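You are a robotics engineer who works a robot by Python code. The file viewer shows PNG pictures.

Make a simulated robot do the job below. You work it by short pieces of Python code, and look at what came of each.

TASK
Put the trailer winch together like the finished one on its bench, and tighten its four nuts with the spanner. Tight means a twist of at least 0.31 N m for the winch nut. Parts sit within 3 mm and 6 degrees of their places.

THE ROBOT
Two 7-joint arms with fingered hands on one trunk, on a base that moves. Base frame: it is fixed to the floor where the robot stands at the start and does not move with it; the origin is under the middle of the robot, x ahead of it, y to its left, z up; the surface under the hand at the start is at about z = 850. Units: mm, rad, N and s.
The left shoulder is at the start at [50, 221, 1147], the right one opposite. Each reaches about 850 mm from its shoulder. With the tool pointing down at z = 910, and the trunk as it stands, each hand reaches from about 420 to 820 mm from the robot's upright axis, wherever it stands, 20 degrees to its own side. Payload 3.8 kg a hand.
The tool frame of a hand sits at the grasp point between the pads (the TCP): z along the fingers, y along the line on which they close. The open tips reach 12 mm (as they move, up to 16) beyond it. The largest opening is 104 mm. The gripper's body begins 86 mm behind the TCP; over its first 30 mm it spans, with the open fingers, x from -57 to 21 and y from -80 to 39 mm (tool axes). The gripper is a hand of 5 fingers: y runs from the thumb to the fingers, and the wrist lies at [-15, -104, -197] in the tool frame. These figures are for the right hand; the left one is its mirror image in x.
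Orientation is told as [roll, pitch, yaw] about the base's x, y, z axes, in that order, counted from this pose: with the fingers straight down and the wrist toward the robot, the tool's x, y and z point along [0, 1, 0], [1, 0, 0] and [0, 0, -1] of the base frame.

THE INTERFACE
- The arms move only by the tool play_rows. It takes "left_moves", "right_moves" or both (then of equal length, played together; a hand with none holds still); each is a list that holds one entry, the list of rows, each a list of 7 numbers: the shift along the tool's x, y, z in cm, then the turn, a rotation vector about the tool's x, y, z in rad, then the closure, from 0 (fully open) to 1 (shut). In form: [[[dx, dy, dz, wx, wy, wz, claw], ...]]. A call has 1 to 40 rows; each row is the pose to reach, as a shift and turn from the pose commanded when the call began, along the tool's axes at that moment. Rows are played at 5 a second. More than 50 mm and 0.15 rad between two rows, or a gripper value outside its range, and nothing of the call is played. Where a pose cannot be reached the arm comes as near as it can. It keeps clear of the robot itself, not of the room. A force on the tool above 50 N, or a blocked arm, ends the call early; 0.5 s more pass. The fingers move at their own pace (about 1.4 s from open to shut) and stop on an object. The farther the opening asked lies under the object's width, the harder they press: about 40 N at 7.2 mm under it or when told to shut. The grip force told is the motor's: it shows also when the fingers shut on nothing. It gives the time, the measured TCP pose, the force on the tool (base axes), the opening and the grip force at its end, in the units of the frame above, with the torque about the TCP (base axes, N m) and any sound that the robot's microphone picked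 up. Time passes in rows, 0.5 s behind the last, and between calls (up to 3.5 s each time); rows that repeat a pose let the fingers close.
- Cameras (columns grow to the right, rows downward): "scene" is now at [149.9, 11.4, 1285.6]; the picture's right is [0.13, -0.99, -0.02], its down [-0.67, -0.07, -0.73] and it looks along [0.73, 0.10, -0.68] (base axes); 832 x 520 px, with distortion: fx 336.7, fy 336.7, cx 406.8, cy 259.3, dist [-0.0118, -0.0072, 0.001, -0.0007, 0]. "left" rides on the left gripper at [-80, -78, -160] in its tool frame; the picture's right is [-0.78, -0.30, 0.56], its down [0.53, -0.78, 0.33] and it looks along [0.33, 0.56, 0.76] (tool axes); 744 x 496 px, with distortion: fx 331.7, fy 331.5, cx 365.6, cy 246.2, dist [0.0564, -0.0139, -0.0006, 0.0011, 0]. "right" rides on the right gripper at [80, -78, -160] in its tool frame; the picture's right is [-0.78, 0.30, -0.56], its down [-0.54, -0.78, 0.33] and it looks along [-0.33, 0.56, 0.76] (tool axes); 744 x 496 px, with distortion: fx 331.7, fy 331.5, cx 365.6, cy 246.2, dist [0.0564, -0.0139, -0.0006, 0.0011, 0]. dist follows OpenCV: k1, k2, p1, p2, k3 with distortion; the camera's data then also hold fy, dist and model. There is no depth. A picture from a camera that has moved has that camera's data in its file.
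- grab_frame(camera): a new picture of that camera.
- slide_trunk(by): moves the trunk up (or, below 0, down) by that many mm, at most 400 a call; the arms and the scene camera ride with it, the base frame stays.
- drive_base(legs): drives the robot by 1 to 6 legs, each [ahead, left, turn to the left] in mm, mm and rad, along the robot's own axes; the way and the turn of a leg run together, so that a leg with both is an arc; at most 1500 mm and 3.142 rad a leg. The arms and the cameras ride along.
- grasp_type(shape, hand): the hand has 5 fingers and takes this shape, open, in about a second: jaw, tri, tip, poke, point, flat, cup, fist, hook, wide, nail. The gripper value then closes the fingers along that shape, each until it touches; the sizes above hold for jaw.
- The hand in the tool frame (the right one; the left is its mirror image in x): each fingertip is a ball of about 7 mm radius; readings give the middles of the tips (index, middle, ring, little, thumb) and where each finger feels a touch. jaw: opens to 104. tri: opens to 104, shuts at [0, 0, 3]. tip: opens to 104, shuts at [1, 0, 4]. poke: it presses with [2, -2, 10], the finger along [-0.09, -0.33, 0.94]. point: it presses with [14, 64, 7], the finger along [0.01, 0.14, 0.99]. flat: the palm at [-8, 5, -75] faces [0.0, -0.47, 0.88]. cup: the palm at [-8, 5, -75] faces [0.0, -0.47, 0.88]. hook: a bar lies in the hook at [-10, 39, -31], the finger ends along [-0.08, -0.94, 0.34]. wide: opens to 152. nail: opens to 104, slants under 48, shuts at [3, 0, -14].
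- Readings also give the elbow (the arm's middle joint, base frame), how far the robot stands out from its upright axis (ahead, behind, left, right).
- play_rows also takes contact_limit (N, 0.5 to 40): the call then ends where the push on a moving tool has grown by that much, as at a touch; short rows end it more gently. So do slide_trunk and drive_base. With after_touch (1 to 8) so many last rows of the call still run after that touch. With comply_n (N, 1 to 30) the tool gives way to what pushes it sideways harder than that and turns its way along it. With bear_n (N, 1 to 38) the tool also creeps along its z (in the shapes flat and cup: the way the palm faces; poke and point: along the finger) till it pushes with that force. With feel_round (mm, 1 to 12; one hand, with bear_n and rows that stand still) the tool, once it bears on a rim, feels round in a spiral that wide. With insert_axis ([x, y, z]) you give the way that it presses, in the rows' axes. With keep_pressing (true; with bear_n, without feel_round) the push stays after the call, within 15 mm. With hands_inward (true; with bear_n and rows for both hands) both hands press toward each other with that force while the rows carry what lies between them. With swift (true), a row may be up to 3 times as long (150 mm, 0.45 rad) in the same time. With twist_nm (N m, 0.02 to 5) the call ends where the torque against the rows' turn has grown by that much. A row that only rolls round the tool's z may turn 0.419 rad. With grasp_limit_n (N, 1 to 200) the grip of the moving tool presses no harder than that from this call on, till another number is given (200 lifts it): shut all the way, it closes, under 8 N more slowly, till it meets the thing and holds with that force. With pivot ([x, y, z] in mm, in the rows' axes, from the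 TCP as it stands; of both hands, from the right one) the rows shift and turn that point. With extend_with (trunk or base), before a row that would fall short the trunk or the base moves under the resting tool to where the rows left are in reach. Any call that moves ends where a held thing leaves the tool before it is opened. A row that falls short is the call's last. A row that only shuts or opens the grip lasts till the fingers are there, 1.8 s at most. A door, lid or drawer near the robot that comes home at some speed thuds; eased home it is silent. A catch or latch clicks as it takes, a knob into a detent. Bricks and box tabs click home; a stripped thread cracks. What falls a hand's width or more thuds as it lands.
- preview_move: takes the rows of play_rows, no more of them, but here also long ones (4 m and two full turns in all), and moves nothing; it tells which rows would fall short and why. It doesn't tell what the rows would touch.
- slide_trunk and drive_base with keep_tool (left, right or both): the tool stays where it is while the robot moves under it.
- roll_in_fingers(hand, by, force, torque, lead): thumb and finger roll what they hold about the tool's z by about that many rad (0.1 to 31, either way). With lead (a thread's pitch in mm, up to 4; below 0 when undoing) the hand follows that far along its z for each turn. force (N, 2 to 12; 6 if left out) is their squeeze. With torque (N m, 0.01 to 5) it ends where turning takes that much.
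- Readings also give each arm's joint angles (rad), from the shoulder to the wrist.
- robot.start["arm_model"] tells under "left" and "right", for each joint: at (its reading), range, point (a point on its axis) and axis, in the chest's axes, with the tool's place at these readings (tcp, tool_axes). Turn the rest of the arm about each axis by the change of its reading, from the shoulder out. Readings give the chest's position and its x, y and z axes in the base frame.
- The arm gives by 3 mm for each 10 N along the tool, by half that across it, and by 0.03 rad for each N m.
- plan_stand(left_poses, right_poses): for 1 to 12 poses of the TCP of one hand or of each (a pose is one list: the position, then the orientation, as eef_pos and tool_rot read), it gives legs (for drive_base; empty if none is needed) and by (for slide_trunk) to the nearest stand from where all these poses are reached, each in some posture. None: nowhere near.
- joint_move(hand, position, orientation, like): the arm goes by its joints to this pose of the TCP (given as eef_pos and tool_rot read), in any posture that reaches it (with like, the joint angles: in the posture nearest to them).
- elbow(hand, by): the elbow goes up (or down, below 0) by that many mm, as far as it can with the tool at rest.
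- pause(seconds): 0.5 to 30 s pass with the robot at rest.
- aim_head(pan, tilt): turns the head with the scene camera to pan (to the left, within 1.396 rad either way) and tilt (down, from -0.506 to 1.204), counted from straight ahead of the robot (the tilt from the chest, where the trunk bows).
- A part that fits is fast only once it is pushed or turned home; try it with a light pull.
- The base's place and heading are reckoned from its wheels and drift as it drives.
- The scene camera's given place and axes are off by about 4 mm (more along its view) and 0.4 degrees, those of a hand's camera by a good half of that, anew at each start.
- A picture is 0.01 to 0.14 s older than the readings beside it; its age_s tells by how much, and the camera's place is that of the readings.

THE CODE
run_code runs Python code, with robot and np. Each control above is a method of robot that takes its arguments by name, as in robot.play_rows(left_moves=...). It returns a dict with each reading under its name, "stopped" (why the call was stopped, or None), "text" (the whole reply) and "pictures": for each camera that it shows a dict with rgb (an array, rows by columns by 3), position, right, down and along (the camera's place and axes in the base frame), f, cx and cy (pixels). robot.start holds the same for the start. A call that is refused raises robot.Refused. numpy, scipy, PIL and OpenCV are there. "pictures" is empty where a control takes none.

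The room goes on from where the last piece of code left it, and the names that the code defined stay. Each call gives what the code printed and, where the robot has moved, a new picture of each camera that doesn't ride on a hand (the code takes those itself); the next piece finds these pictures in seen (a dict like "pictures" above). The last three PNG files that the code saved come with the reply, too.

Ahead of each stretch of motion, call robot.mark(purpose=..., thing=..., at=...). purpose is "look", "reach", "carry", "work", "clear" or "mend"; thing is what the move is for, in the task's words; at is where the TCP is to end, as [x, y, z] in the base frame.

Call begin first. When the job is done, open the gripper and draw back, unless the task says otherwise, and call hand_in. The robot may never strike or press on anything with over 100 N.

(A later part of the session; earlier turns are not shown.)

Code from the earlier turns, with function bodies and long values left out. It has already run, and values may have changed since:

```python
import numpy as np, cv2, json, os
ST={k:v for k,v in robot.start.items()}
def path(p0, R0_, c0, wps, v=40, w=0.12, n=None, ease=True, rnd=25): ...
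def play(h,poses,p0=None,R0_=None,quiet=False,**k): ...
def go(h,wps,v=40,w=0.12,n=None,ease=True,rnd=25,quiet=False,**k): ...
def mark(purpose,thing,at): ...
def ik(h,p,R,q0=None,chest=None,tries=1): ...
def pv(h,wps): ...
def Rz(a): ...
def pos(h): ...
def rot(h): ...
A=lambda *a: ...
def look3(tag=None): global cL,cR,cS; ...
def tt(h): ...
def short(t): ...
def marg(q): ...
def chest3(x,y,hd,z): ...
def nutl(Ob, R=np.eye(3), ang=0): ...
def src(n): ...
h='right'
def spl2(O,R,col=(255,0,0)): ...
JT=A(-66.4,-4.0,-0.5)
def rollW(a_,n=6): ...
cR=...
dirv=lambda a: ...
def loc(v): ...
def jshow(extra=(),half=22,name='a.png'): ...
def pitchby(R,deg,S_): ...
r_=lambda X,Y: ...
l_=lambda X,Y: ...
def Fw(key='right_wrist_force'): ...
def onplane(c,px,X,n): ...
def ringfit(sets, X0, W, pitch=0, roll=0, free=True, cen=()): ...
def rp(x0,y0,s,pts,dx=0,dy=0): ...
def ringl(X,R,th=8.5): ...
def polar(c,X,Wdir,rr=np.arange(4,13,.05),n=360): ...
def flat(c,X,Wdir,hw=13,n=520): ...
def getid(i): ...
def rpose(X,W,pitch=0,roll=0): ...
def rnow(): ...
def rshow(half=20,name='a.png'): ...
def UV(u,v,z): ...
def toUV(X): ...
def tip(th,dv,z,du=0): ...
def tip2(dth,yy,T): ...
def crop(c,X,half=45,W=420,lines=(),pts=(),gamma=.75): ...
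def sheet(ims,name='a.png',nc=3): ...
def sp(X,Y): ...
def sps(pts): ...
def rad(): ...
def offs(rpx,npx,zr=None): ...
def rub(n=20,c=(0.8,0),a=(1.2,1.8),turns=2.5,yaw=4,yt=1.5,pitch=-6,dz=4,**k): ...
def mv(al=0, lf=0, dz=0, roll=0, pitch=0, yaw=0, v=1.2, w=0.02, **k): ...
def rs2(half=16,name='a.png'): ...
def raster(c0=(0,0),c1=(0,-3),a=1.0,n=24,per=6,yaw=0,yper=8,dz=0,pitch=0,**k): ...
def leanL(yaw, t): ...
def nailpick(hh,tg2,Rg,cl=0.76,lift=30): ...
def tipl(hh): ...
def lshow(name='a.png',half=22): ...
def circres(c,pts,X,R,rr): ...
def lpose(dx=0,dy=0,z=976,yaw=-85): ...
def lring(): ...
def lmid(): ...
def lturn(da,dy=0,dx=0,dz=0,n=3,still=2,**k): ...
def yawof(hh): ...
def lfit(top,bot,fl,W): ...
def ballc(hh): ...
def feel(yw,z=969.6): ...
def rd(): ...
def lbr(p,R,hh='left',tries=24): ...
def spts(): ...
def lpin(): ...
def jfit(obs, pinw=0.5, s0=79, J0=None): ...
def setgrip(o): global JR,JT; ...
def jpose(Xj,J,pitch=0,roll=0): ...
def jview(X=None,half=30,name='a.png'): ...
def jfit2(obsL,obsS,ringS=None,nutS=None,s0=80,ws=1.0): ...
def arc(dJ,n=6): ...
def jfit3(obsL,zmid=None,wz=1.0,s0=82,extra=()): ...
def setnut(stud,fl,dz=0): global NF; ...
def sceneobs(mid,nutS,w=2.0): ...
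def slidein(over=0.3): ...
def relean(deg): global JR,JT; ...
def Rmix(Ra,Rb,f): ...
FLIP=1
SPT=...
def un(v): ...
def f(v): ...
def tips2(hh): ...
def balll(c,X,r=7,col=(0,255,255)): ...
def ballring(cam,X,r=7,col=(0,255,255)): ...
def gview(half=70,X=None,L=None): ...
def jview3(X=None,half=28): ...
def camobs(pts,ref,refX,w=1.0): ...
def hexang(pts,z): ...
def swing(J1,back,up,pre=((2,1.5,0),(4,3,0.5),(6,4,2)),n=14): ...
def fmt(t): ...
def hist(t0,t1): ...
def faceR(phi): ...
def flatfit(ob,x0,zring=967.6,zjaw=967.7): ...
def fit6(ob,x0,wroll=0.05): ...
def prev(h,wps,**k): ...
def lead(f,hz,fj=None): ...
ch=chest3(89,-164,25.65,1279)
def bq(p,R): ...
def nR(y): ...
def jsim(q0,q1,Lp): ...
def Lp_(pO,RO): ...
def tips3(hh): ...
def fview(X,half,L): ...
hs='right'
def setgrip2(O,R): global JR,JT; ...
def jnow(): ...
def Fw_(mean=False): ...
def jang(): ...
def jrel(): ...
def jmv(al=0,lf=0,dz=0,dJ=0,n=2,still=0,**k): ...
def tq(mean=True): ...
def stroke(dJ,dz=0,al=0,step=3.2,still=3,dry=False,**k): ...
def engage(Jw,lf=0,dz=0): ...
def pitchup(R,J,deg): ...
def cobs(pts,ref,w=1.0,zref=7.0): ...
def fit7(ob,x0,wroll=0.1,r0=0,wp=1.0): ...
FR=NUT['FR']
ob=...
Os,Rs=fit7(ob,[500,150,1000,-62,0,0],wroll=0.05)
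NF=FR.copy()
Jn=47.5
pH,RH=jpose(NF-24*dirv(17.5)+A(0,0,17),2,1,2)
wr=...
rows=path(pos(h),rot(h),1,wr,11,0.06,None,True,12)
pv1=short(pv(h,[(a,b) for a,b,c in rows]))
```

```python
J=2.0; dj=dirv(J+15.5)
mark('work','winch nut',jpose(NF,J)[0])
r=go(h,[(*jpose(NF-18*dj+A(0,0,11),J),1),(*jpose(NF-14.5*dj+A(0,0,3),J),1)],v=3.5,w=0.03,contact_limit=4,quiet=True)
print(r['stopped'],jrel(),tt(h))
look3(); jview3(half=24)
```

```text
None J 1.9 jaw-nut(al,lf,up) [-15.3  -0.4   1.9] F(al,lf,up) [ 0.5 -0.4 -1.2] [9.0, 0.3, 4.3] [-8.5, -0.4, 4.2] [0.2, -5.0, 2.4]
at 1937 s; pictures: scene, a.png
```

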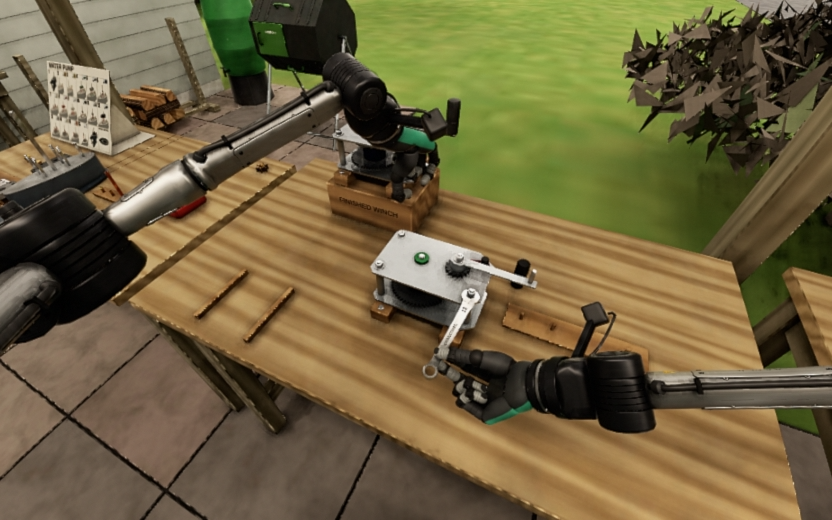

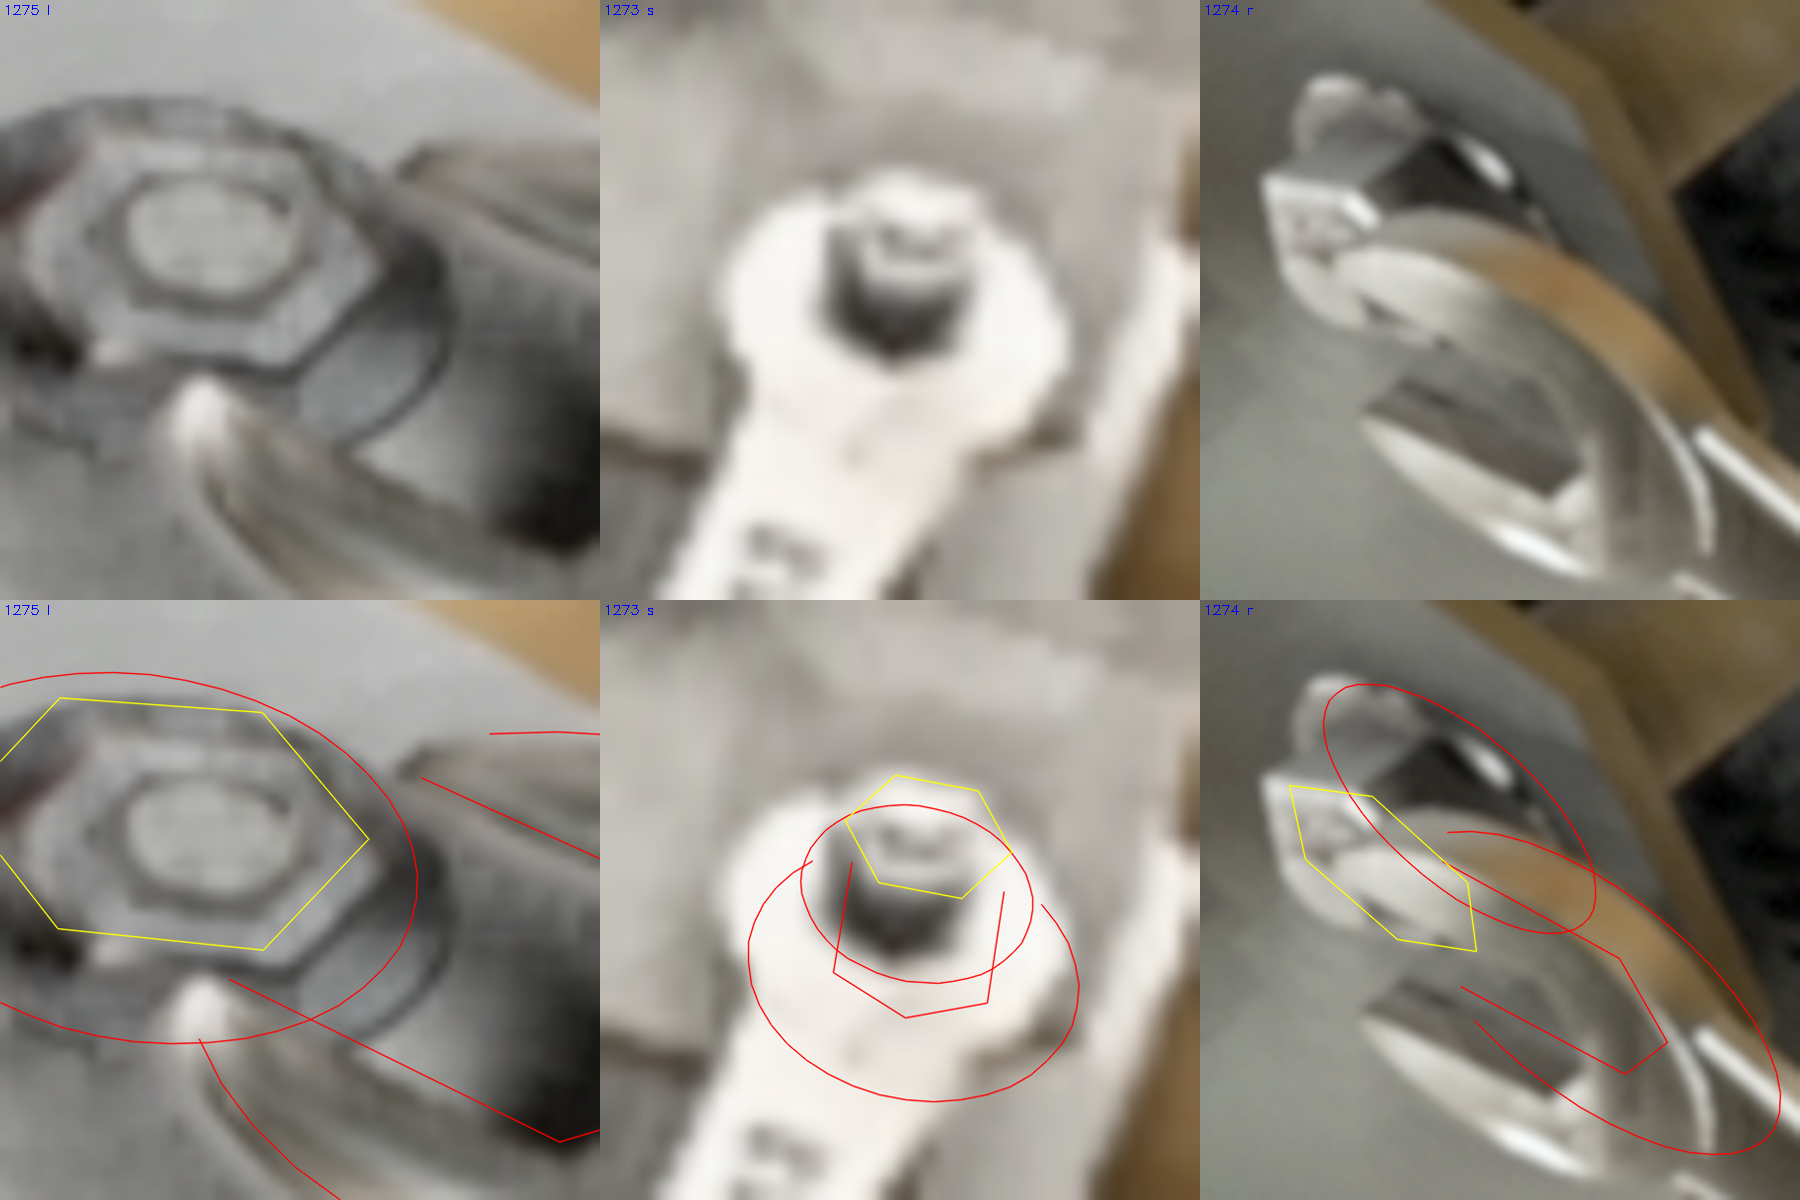

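```python
print(SPT)
ob=cobs([(205,385,'tipL'),(400,172,'tipR')],(210,232))+cobs([(1362,412,'tipL'),(1550,497,'inL'),(1587,462,'throat')],(1322,228),0.6)+cobs([(822,322,'inL'),(893,368,'throat'),(962,345,'inR')],(905,236),1.0)
Xj,R=jnow(); O0=Xj-R@A(152.8,2.8,-4.3)
Os,Rs=fit7(ob,[*O0,2,0,0],wroll=0.05)
Xn=Os+Rs@A(152.8,2.8,-4.3); print(np.round(Rz(-np.radians(17.5))@(Xn-NF),1))
```

```text
{'tipL': array([159.66,  11.76,  -1.2 ]), 'inL': array([147.13,   8.28,  -1.2 ]), 'throat': array([145.57,   0.8 ,  -1.2 ]), 'inR': array([150.76,  -4.82,  -1.2 ]), 'tipR': array([163.29,  -1.35,  -1.2 ])}
left off [3.5 2.6]
right off [ -4.1 -11.7]
scene off [-1.5  1.5]
J pitch roll [ 3.8  3.9 -2.2] res [ 1.7  2.3  1.1  2.2 -1.3 -1.6 -2.6 -2.2 -2.7 -1.8 -2.   0.5 -1.8  0.3 -1.1  0.4 -0.1 -0.2  0.4  0. ] jaw [536.  -19.9 977. ] pin [31.9  0.8 -4.2]
[-13.8   2.3   9.7]
at 1937 s; pictures: none, as the robot has not moved
```

```python
Xj,R=jnow(); L=spl2(Xj-R@A(152.8,2.8,-4.3),R)[:2]+nutl(NF-A(0,0,5.8),ang=Jn+30)[:2]
Xm=Xj-R@A(60,0,0)
sheet([crop(cR,Xm,110,900),crop(cR,Xm,110,900,L),crop(cS,Xm,110,900),crop(cS,Xm,110,900,L)],'a.png',2)
```

```text
at 1937 s; pictures: a.png
```

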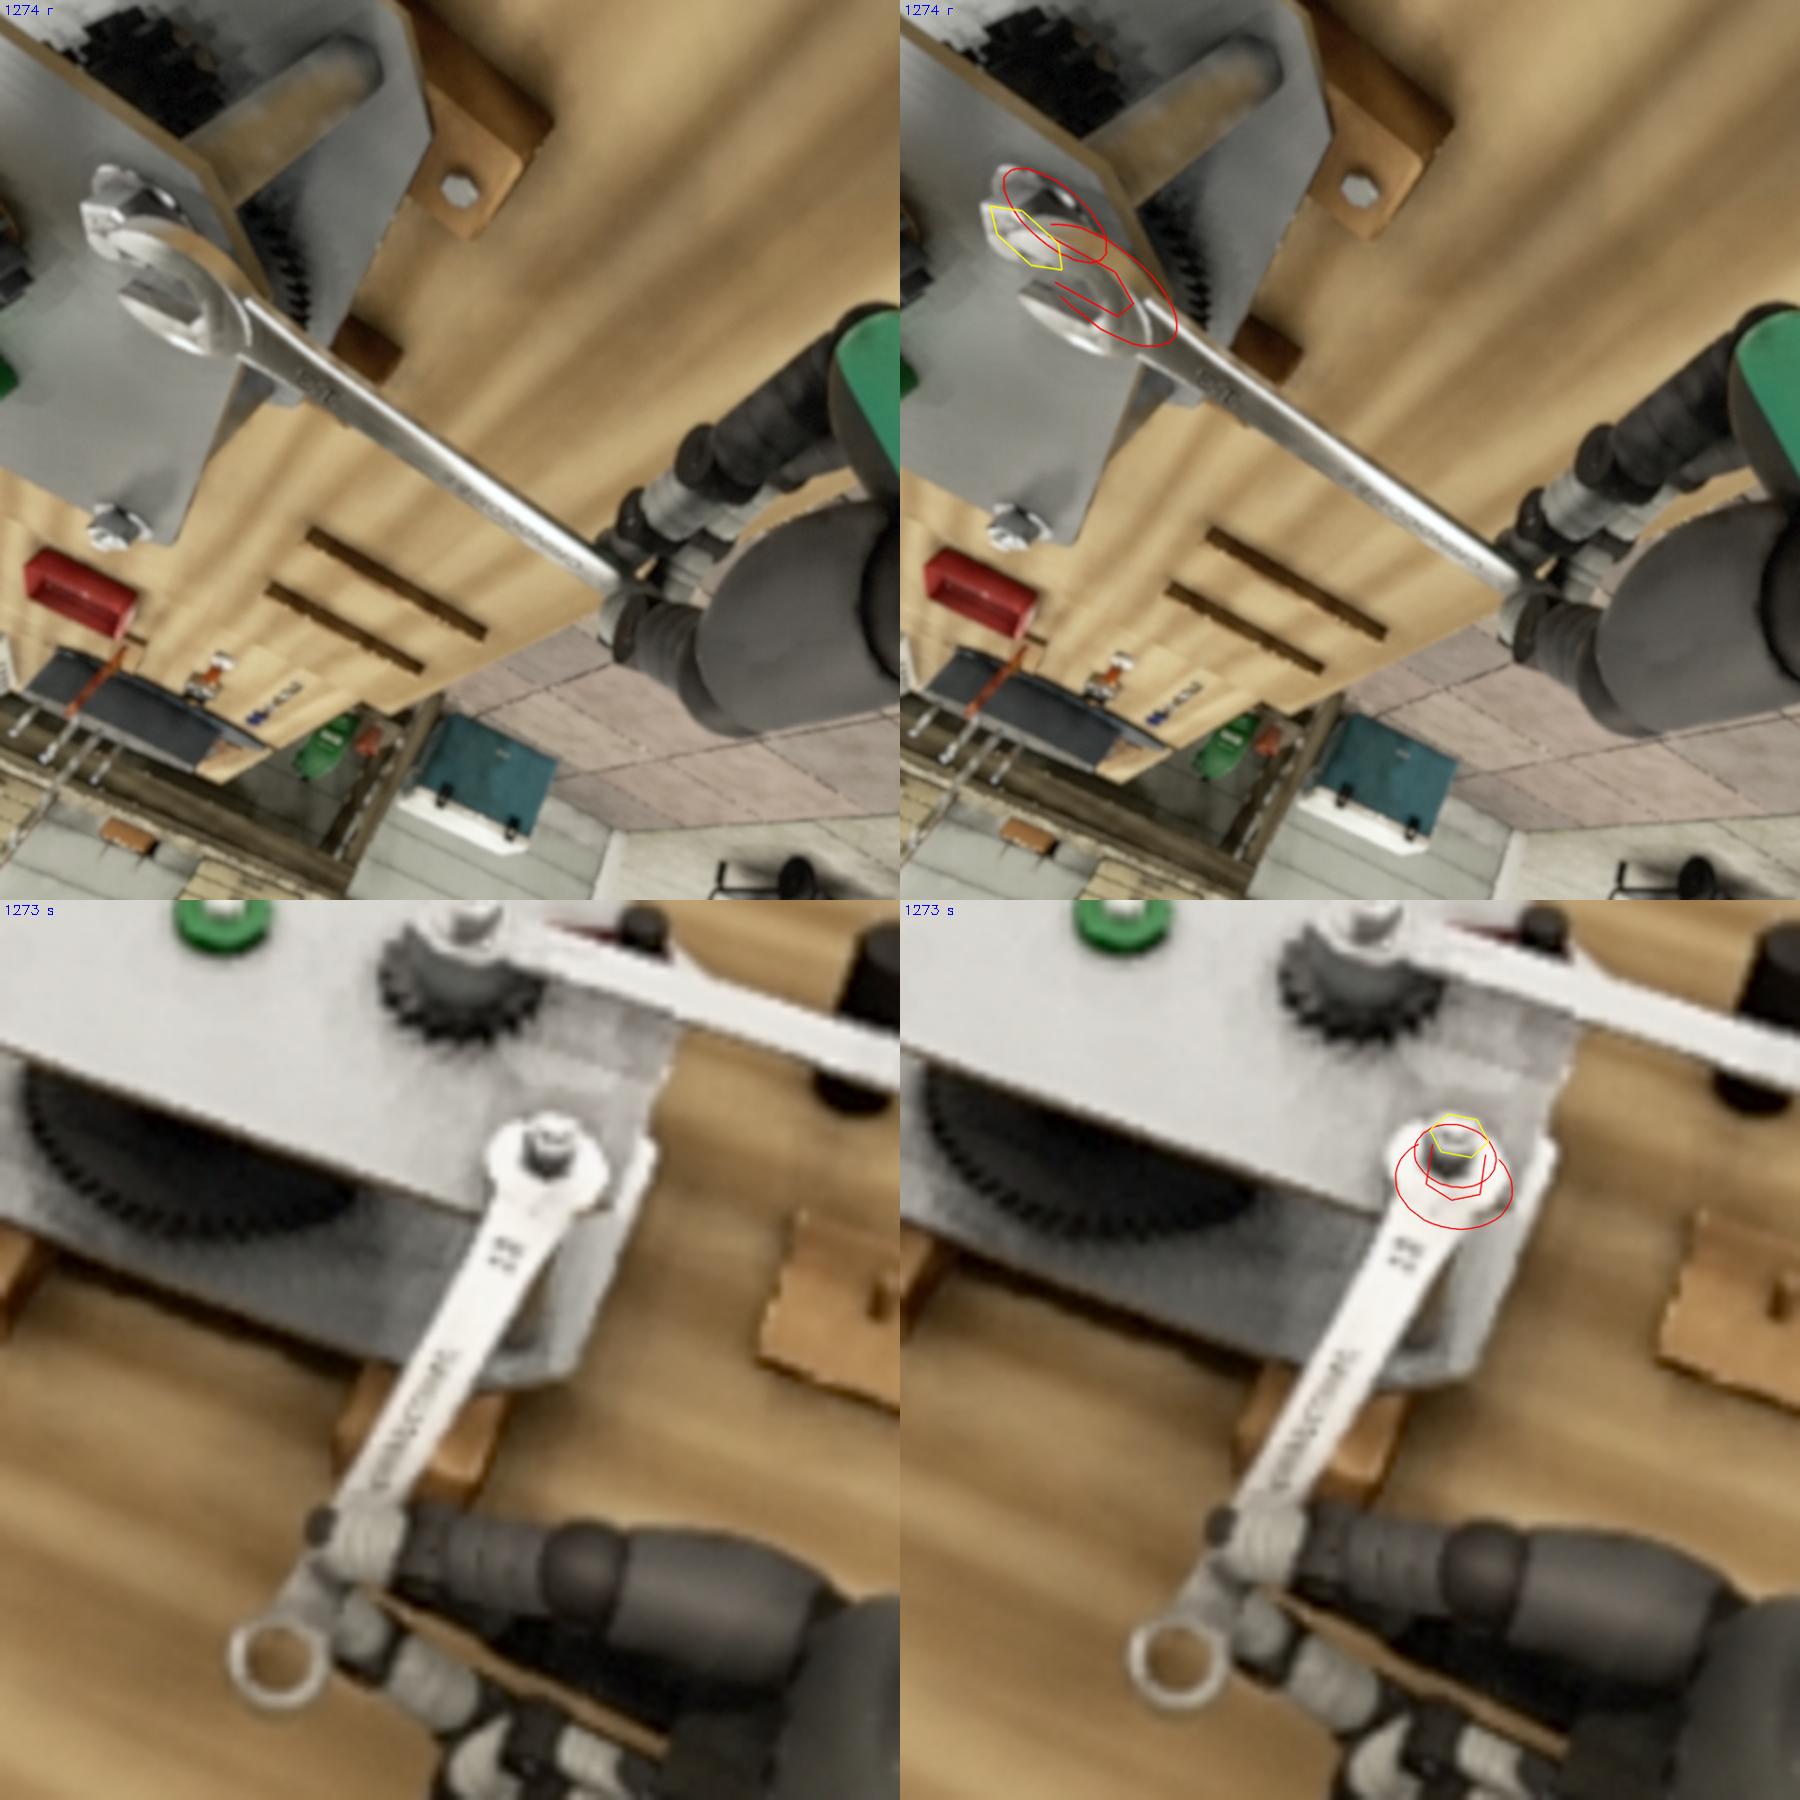

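```python
jview3(half=24)
def cobs2(pts,dxy,w=1.0):
    c,q0=sp(*pts[0][:2]); q1=sp(pts[0][0]+dxy[0],pts[0][1]+dxy[1])[1]; off=np.array(q1)-np.array(q0); print(c['cam'],'off',off.round(1))
    return [(c,np.array(sp(x,y)[1])-off,SPT[n],w) for x,y,n in pts]
ob=cobs([(205,385,'tipL'),(400,172,'tipR')],(210,232))+cobs2([(1362,412,'tipL'),(1550,497,'inL'),(1587,462,'throat'),(1340,262,'tipR')],(-20,-5),0.8)+cobs([(822,322,'inL'),(893,368,'throat'),(962,345,'inR')],(905,236),1.0)
Xj,R=jnow(); O0=Xj-R@A(152.8,2.8,-4.3)
Os,Rs=fit7(ob,[*O0,2,0,0],wroll=0.05)
Xn=Os+Rs@A(152.8,2.8,-4.3); print(np.round(Rz(-np.radians(17.5))@(Xn-NF),1))
import os; os.remove('a.png')
```

```text
left off [3.5 2.6]
right off [-3.3 -0.8]
scene off [-1.5  1.5]
J pitch roll [3.  1.8 2.7] res [ 0.6 -0.9 -0.4 -0.   0.5 -0.4 -1.5 -0.7 -0.7 -0.8  0.5  2.1 -1.   1.4 -0.9  1.4 -0.2  1.8  0.1 -0.4  0.2 -0.2] jaw [537.5 -21.2 973.2] pin [30.6  0.3 -4.6]
[-12.7   0.6   5.9]
at 1937 s; pictures: none, as the robot has not moved
```

```python
setgrip2(Os,Rs); print(jrel())
r=jmv(-0.5,-0.6,-6.0,0,n=3,still=2,contact_limit=4)
look3(); jview3(half=24)
```

```text
J 3.0 jaw-nut(al,lf,up) [-12.7   0.8   5.9] F(al,lf,up) [ 0.5 -0.4 -1.2]
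J 3.2 jaw-nut(al,lf,up) [-12.7   1.8   1.2] F(al,lf,up) [ 0.1  0.2 -0.8] mean [-0.1 -0.3 -0.2] [8.8, 0.4, 3.7] [-8.9, -0.9, 3.5] [-0.4, -5.4, 3.4]
at 1938 s; pictures: scene, a.png
```

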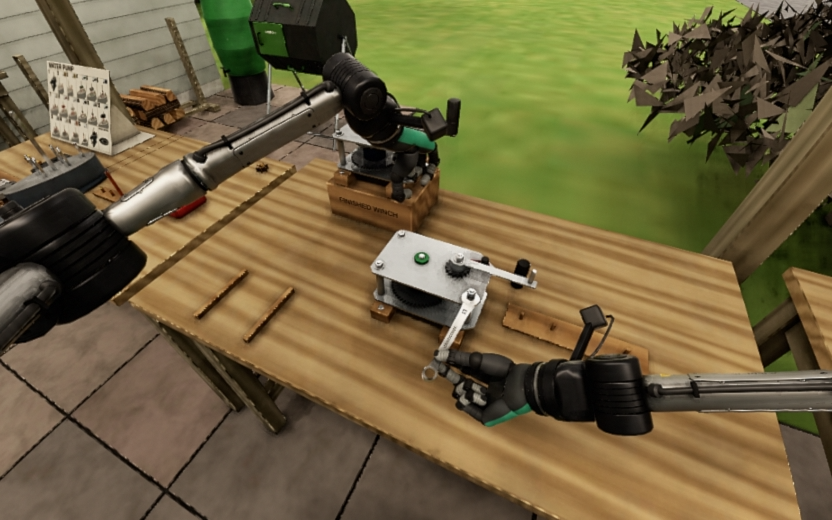

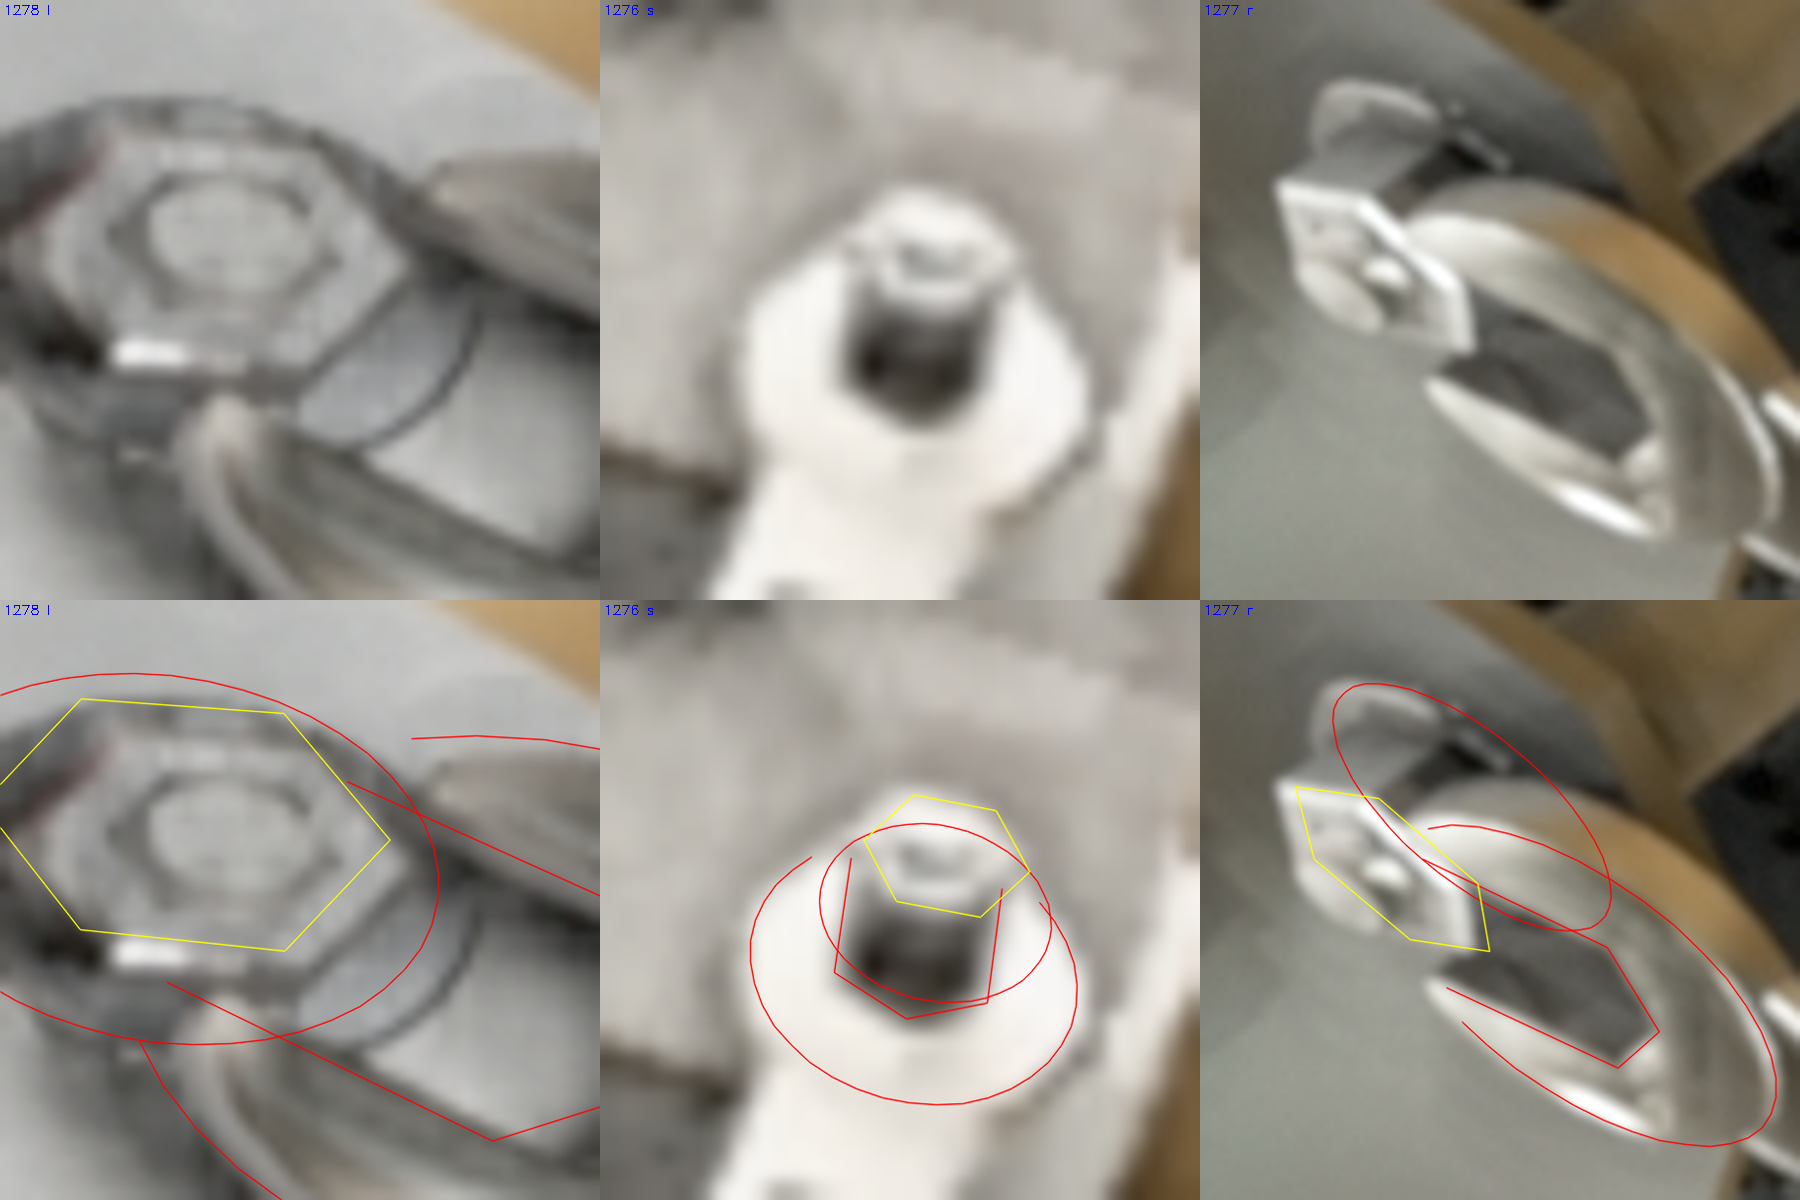

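```python
r=jmv(12.5,-1.2,-3.0,0,n=5,still=2,contact_limit=4)
look3(); jview3(half=24)
```

```text
J 3.2 jaw-nut(al,lf,up) [-0.2  0.3 -1.6] F(al,lf,up) [-0.6  0.2 -0.4] mean [-0.  -0.  -0.4] [8.9, -0.1, 3.6] [-7.7, -0.1, 4.5] [-0.9, -5.6, 2.4]
at 1940 s; pictures: scene, a.png
```

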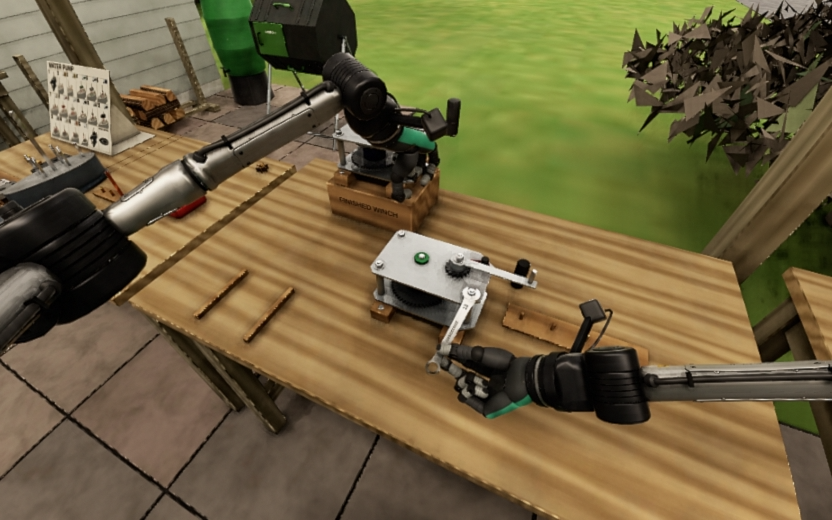

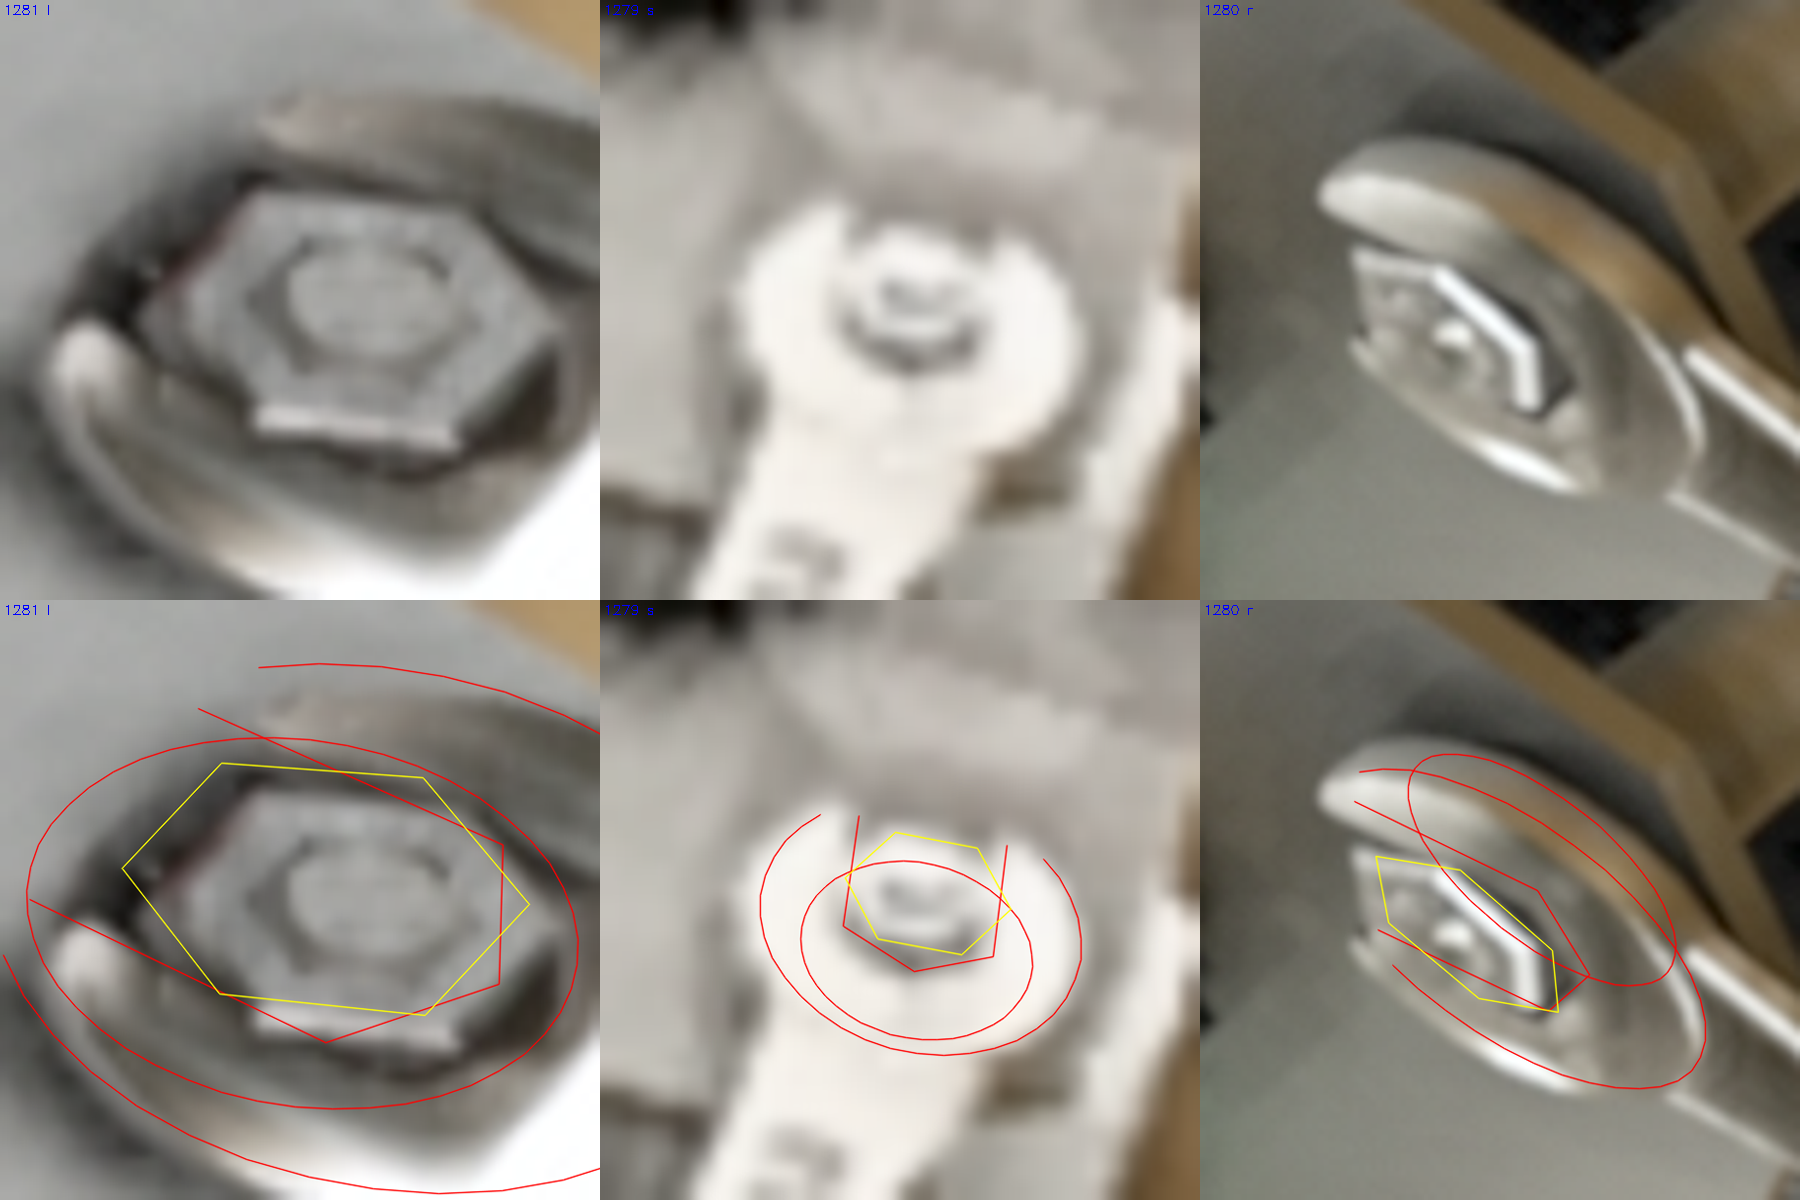

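```python
r=stroke(-63,-0.5,al=0.5,step=2.6,contact_limit=5.5)
look3(); jview3(half=24)
```

```text
J -59.5 jaw-nut(al,lf,up) [ 1.7 -0.2 -1.9] F(al,lf,up) [ 0.1 -2.5 -0.2] tq rxF 0.207 +T 0.187 [8.6, -0.6, 4.4] [-8.4, 0.0, 4.2] [1.5, -4.7, 4.4]
at 1946 s; pictures: scene, a.png
```

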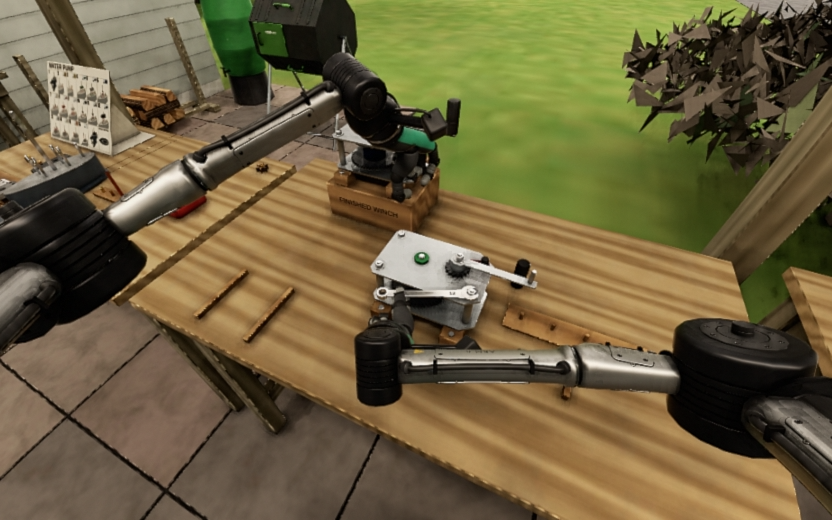

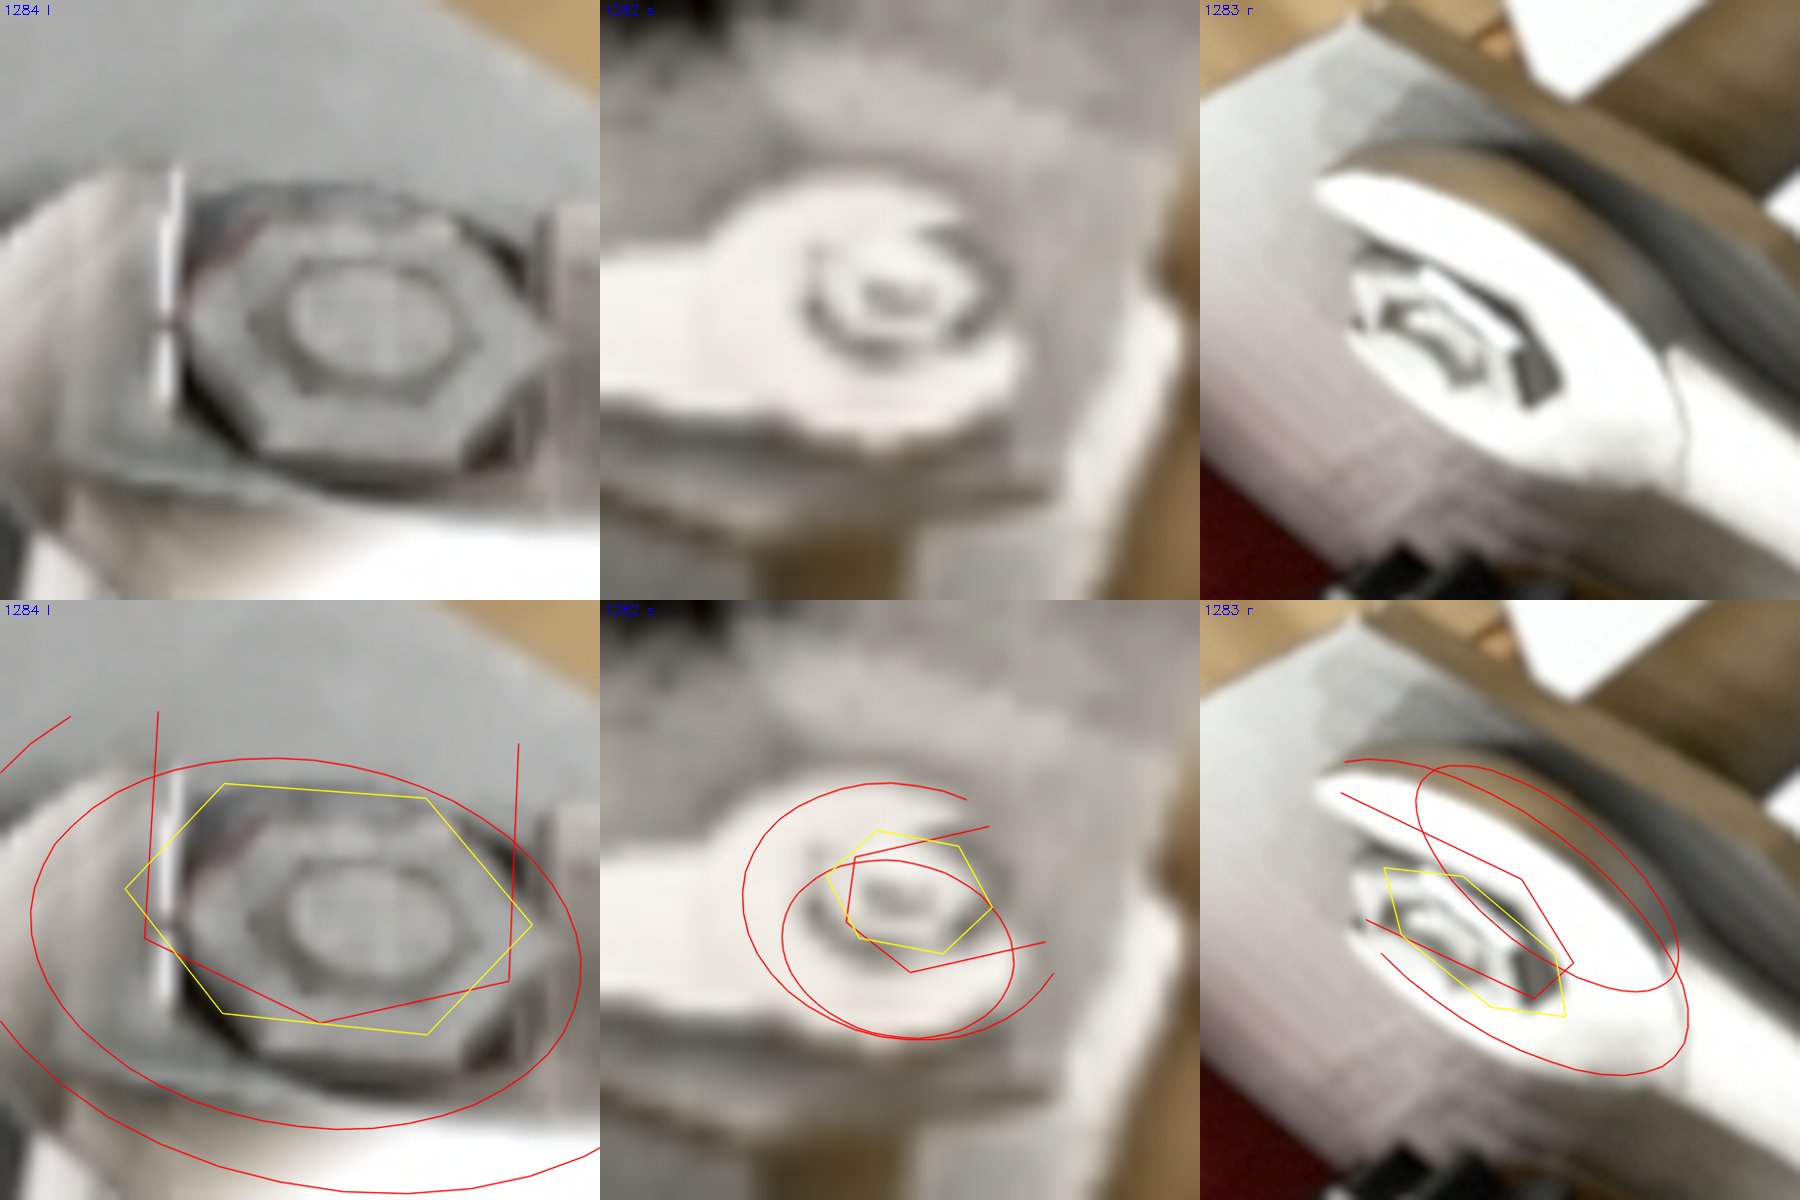

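```python
print(jrel())
Jn2,c_=hexang([(178,325),(262,220),(462,215),(560,348),(460,466),(258,458)],970.5)
```

```text
J -59.5 jaw-nut(al,lf,up) [ 1.7 -0.2 -1.9] F(al,lf,up) [ 0.1 -2.5 -0.2]
centre [547.7  -17.96 970.5 ] corners [49.3 48.6 50.6 51.  46.3 49.6] Jn 49.3
at 1946 s; pictures: none, as the robot has not moved
```

```python
Jn=49.3
p=pos(hs); R=rot(hs); J0=jang()
def rel_(al,lf,dz,dJ):
    Z=Rz(np.radians(dJ)); Jd=J0+15.5
    return (NF+Z@(p-NF+al*dirv(Jd)+lf*dirv(Jd+90))+A(0,0,dz),Z@R,1)
rows=[rel_(-0.3,0,0,1.5),rel_(-1,0,0.3,3.2),rel_(-4,0,1,3.8),rel_(-9,0,2,3.8),rel_(-15,0,3.5,3.8),rel_(-19.5,0,5,5)]
dJT=3.5-J0
for f in [0.12,0.2,0.3,0.41,0.52,0.63,0.74,0.84,0.92,0.975]:
    rows.append(rel_(-21,0,6,dJT*f))
rows+= [rel_(-19.5,0,5.2,dJT),rel_(-17.5,0,4.2,dJT),rel_(-16.5,0,3.8,dJT)]
t=short(pv(hs,[(a,b) for a,b,c in rows])); print(t)
if t.startswith('every'):
    mark('work','winch nut',rows[-1][0])
    r=play(hs,rows,quiet=True,contact_limit=5); print(r['stopped'],jrel(),tt(hs))
    look3(); jview3(half=24)
```

```text
every row is in reach
None J 3.1 jaw-nut(al,lf,up) [-14.8   1.5   0.5] F(al,lf,up) [-0.9 -0.4 -0.5] [9.4, 0.4, 4.5] [-8.2, -0.7, 4.1] [0.2, -4.8, 4.5]
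at 1954 s; pictures: scene, a.png
```

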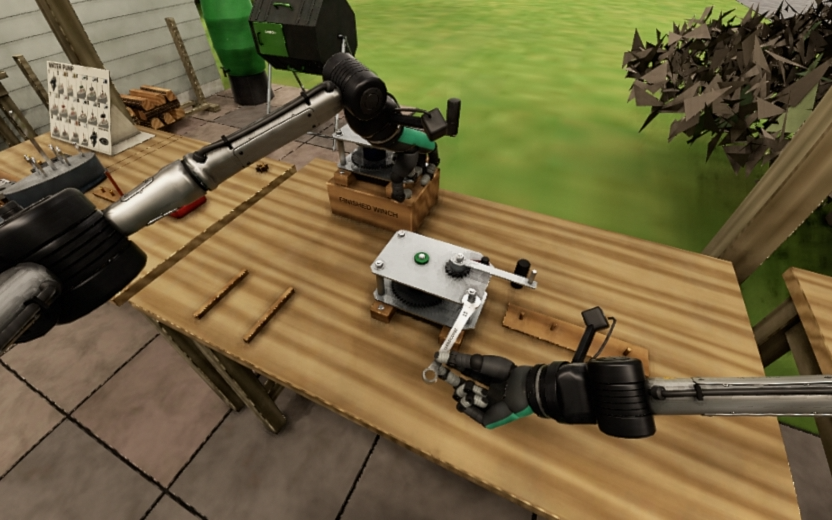

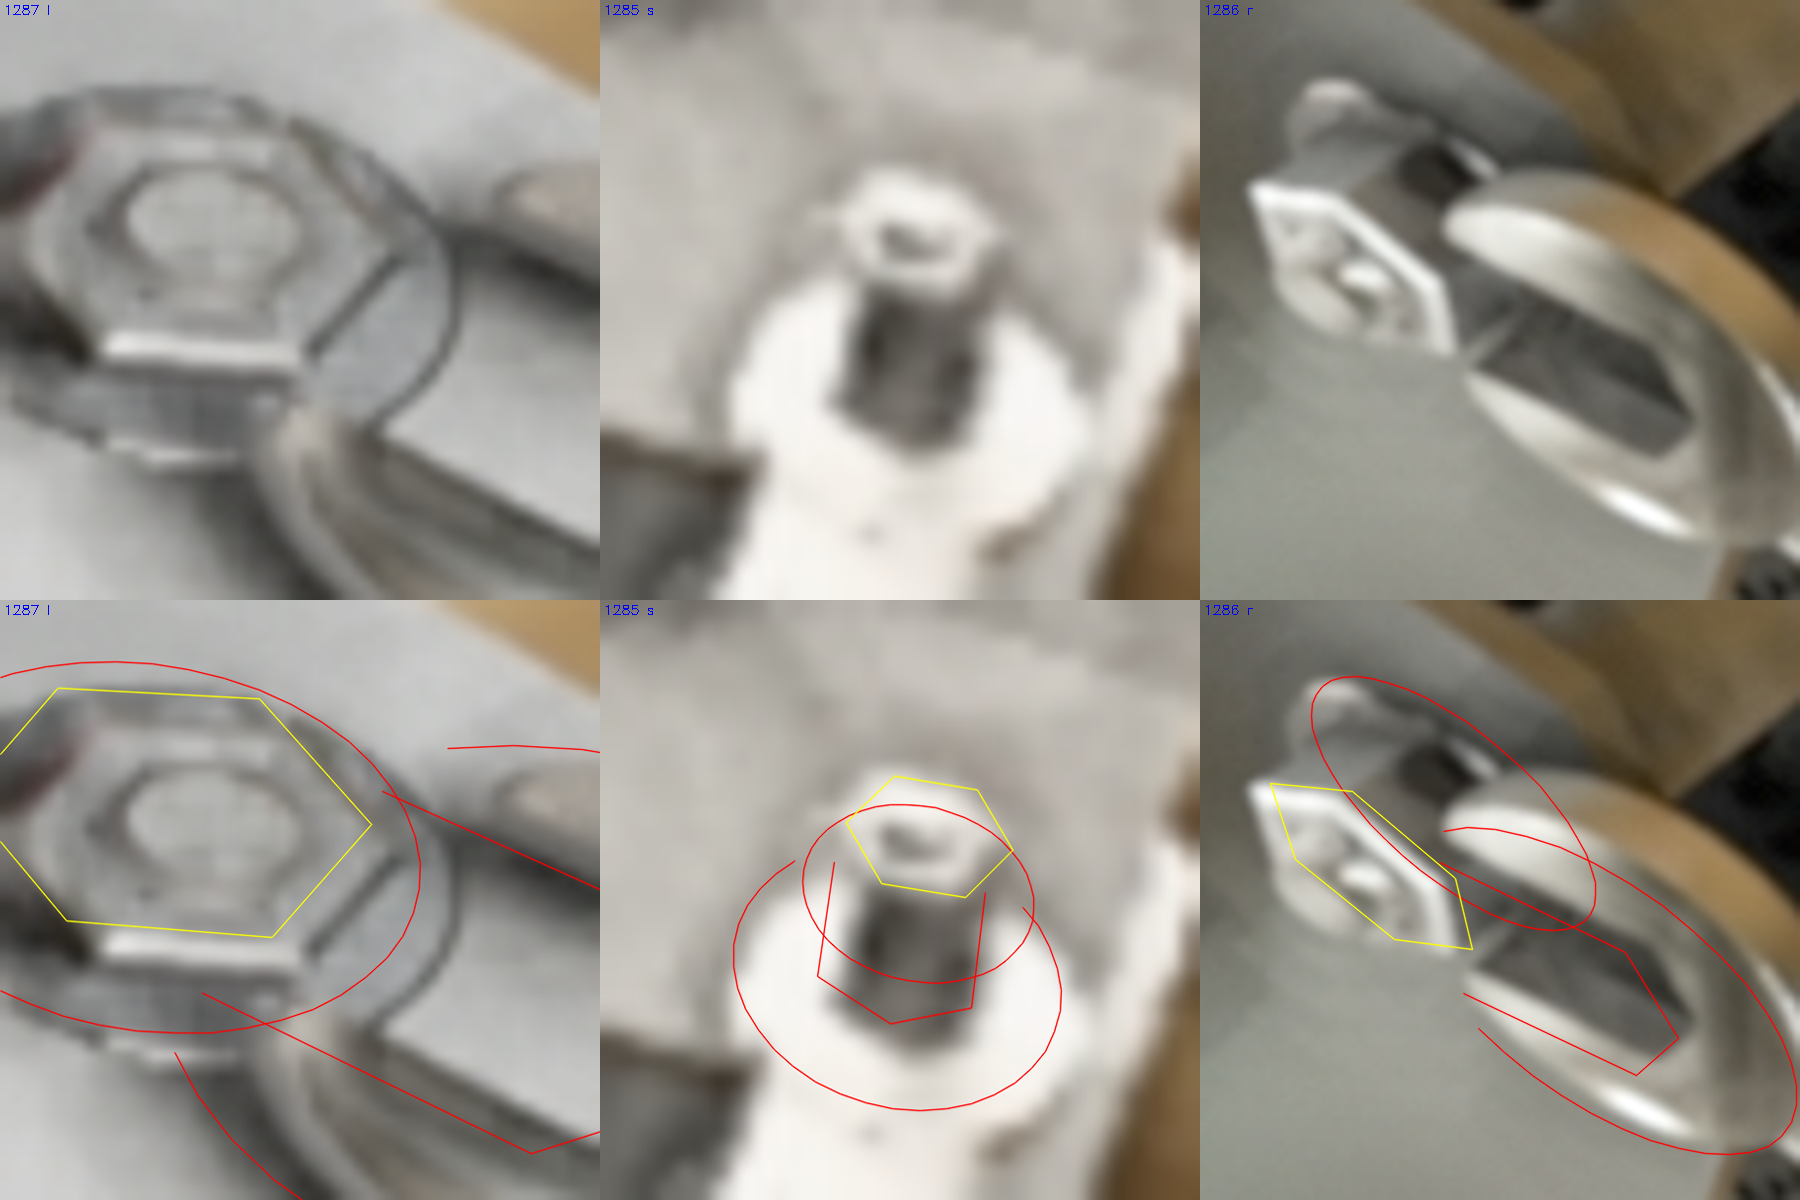

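```python
ob=cobs([(300,405,'tipL'),(492,195,'tipR')],(212,222))+cobs2([(1466,375,'tipL'),(1660,460,'inL'),(1697,422,'throat'),(1650,343,'inR'),(1445,228,'tipR')],(-19,-2),0.8)+cobs([(832,405,'inL'),(912,460,'throat'),(972,438,'inR')],(915,235),1.0)
Xj,R=jnow(); O0=Xj-R@A(152.8,2.8,-4.3)
Os,Rs=fit7(ob,[*O0,3,0,0],wroll=0.05)
Xn=Os+Rs@A(152.8,2.8,-4.3); print(np.round(Rz(-np.radians(19))@(Xn-NF),1))
```

```text
left off [3.4 2.7]
right off [-3.2 -0.3]
scene off [-1.1  1.4]
J pitch roll [1.8 1.4 3. ] res [ 0.6  0.1  0.4  1.2  0.6 -0.6 -2.1 -0.5 -1.  -0.2 -1.3 -1.2  1.1  1.4 -0.7  1.3 -1.1  0.9  0.   1.3  0.1 -0.2  0.1  0.3] jaw [534.4 -24.1 966.7] pin [31.7  0.2 -3.9]
[-16.6  -0.8  -0.6]
at 1954 s; pictures: none, as the robot has not moved
```

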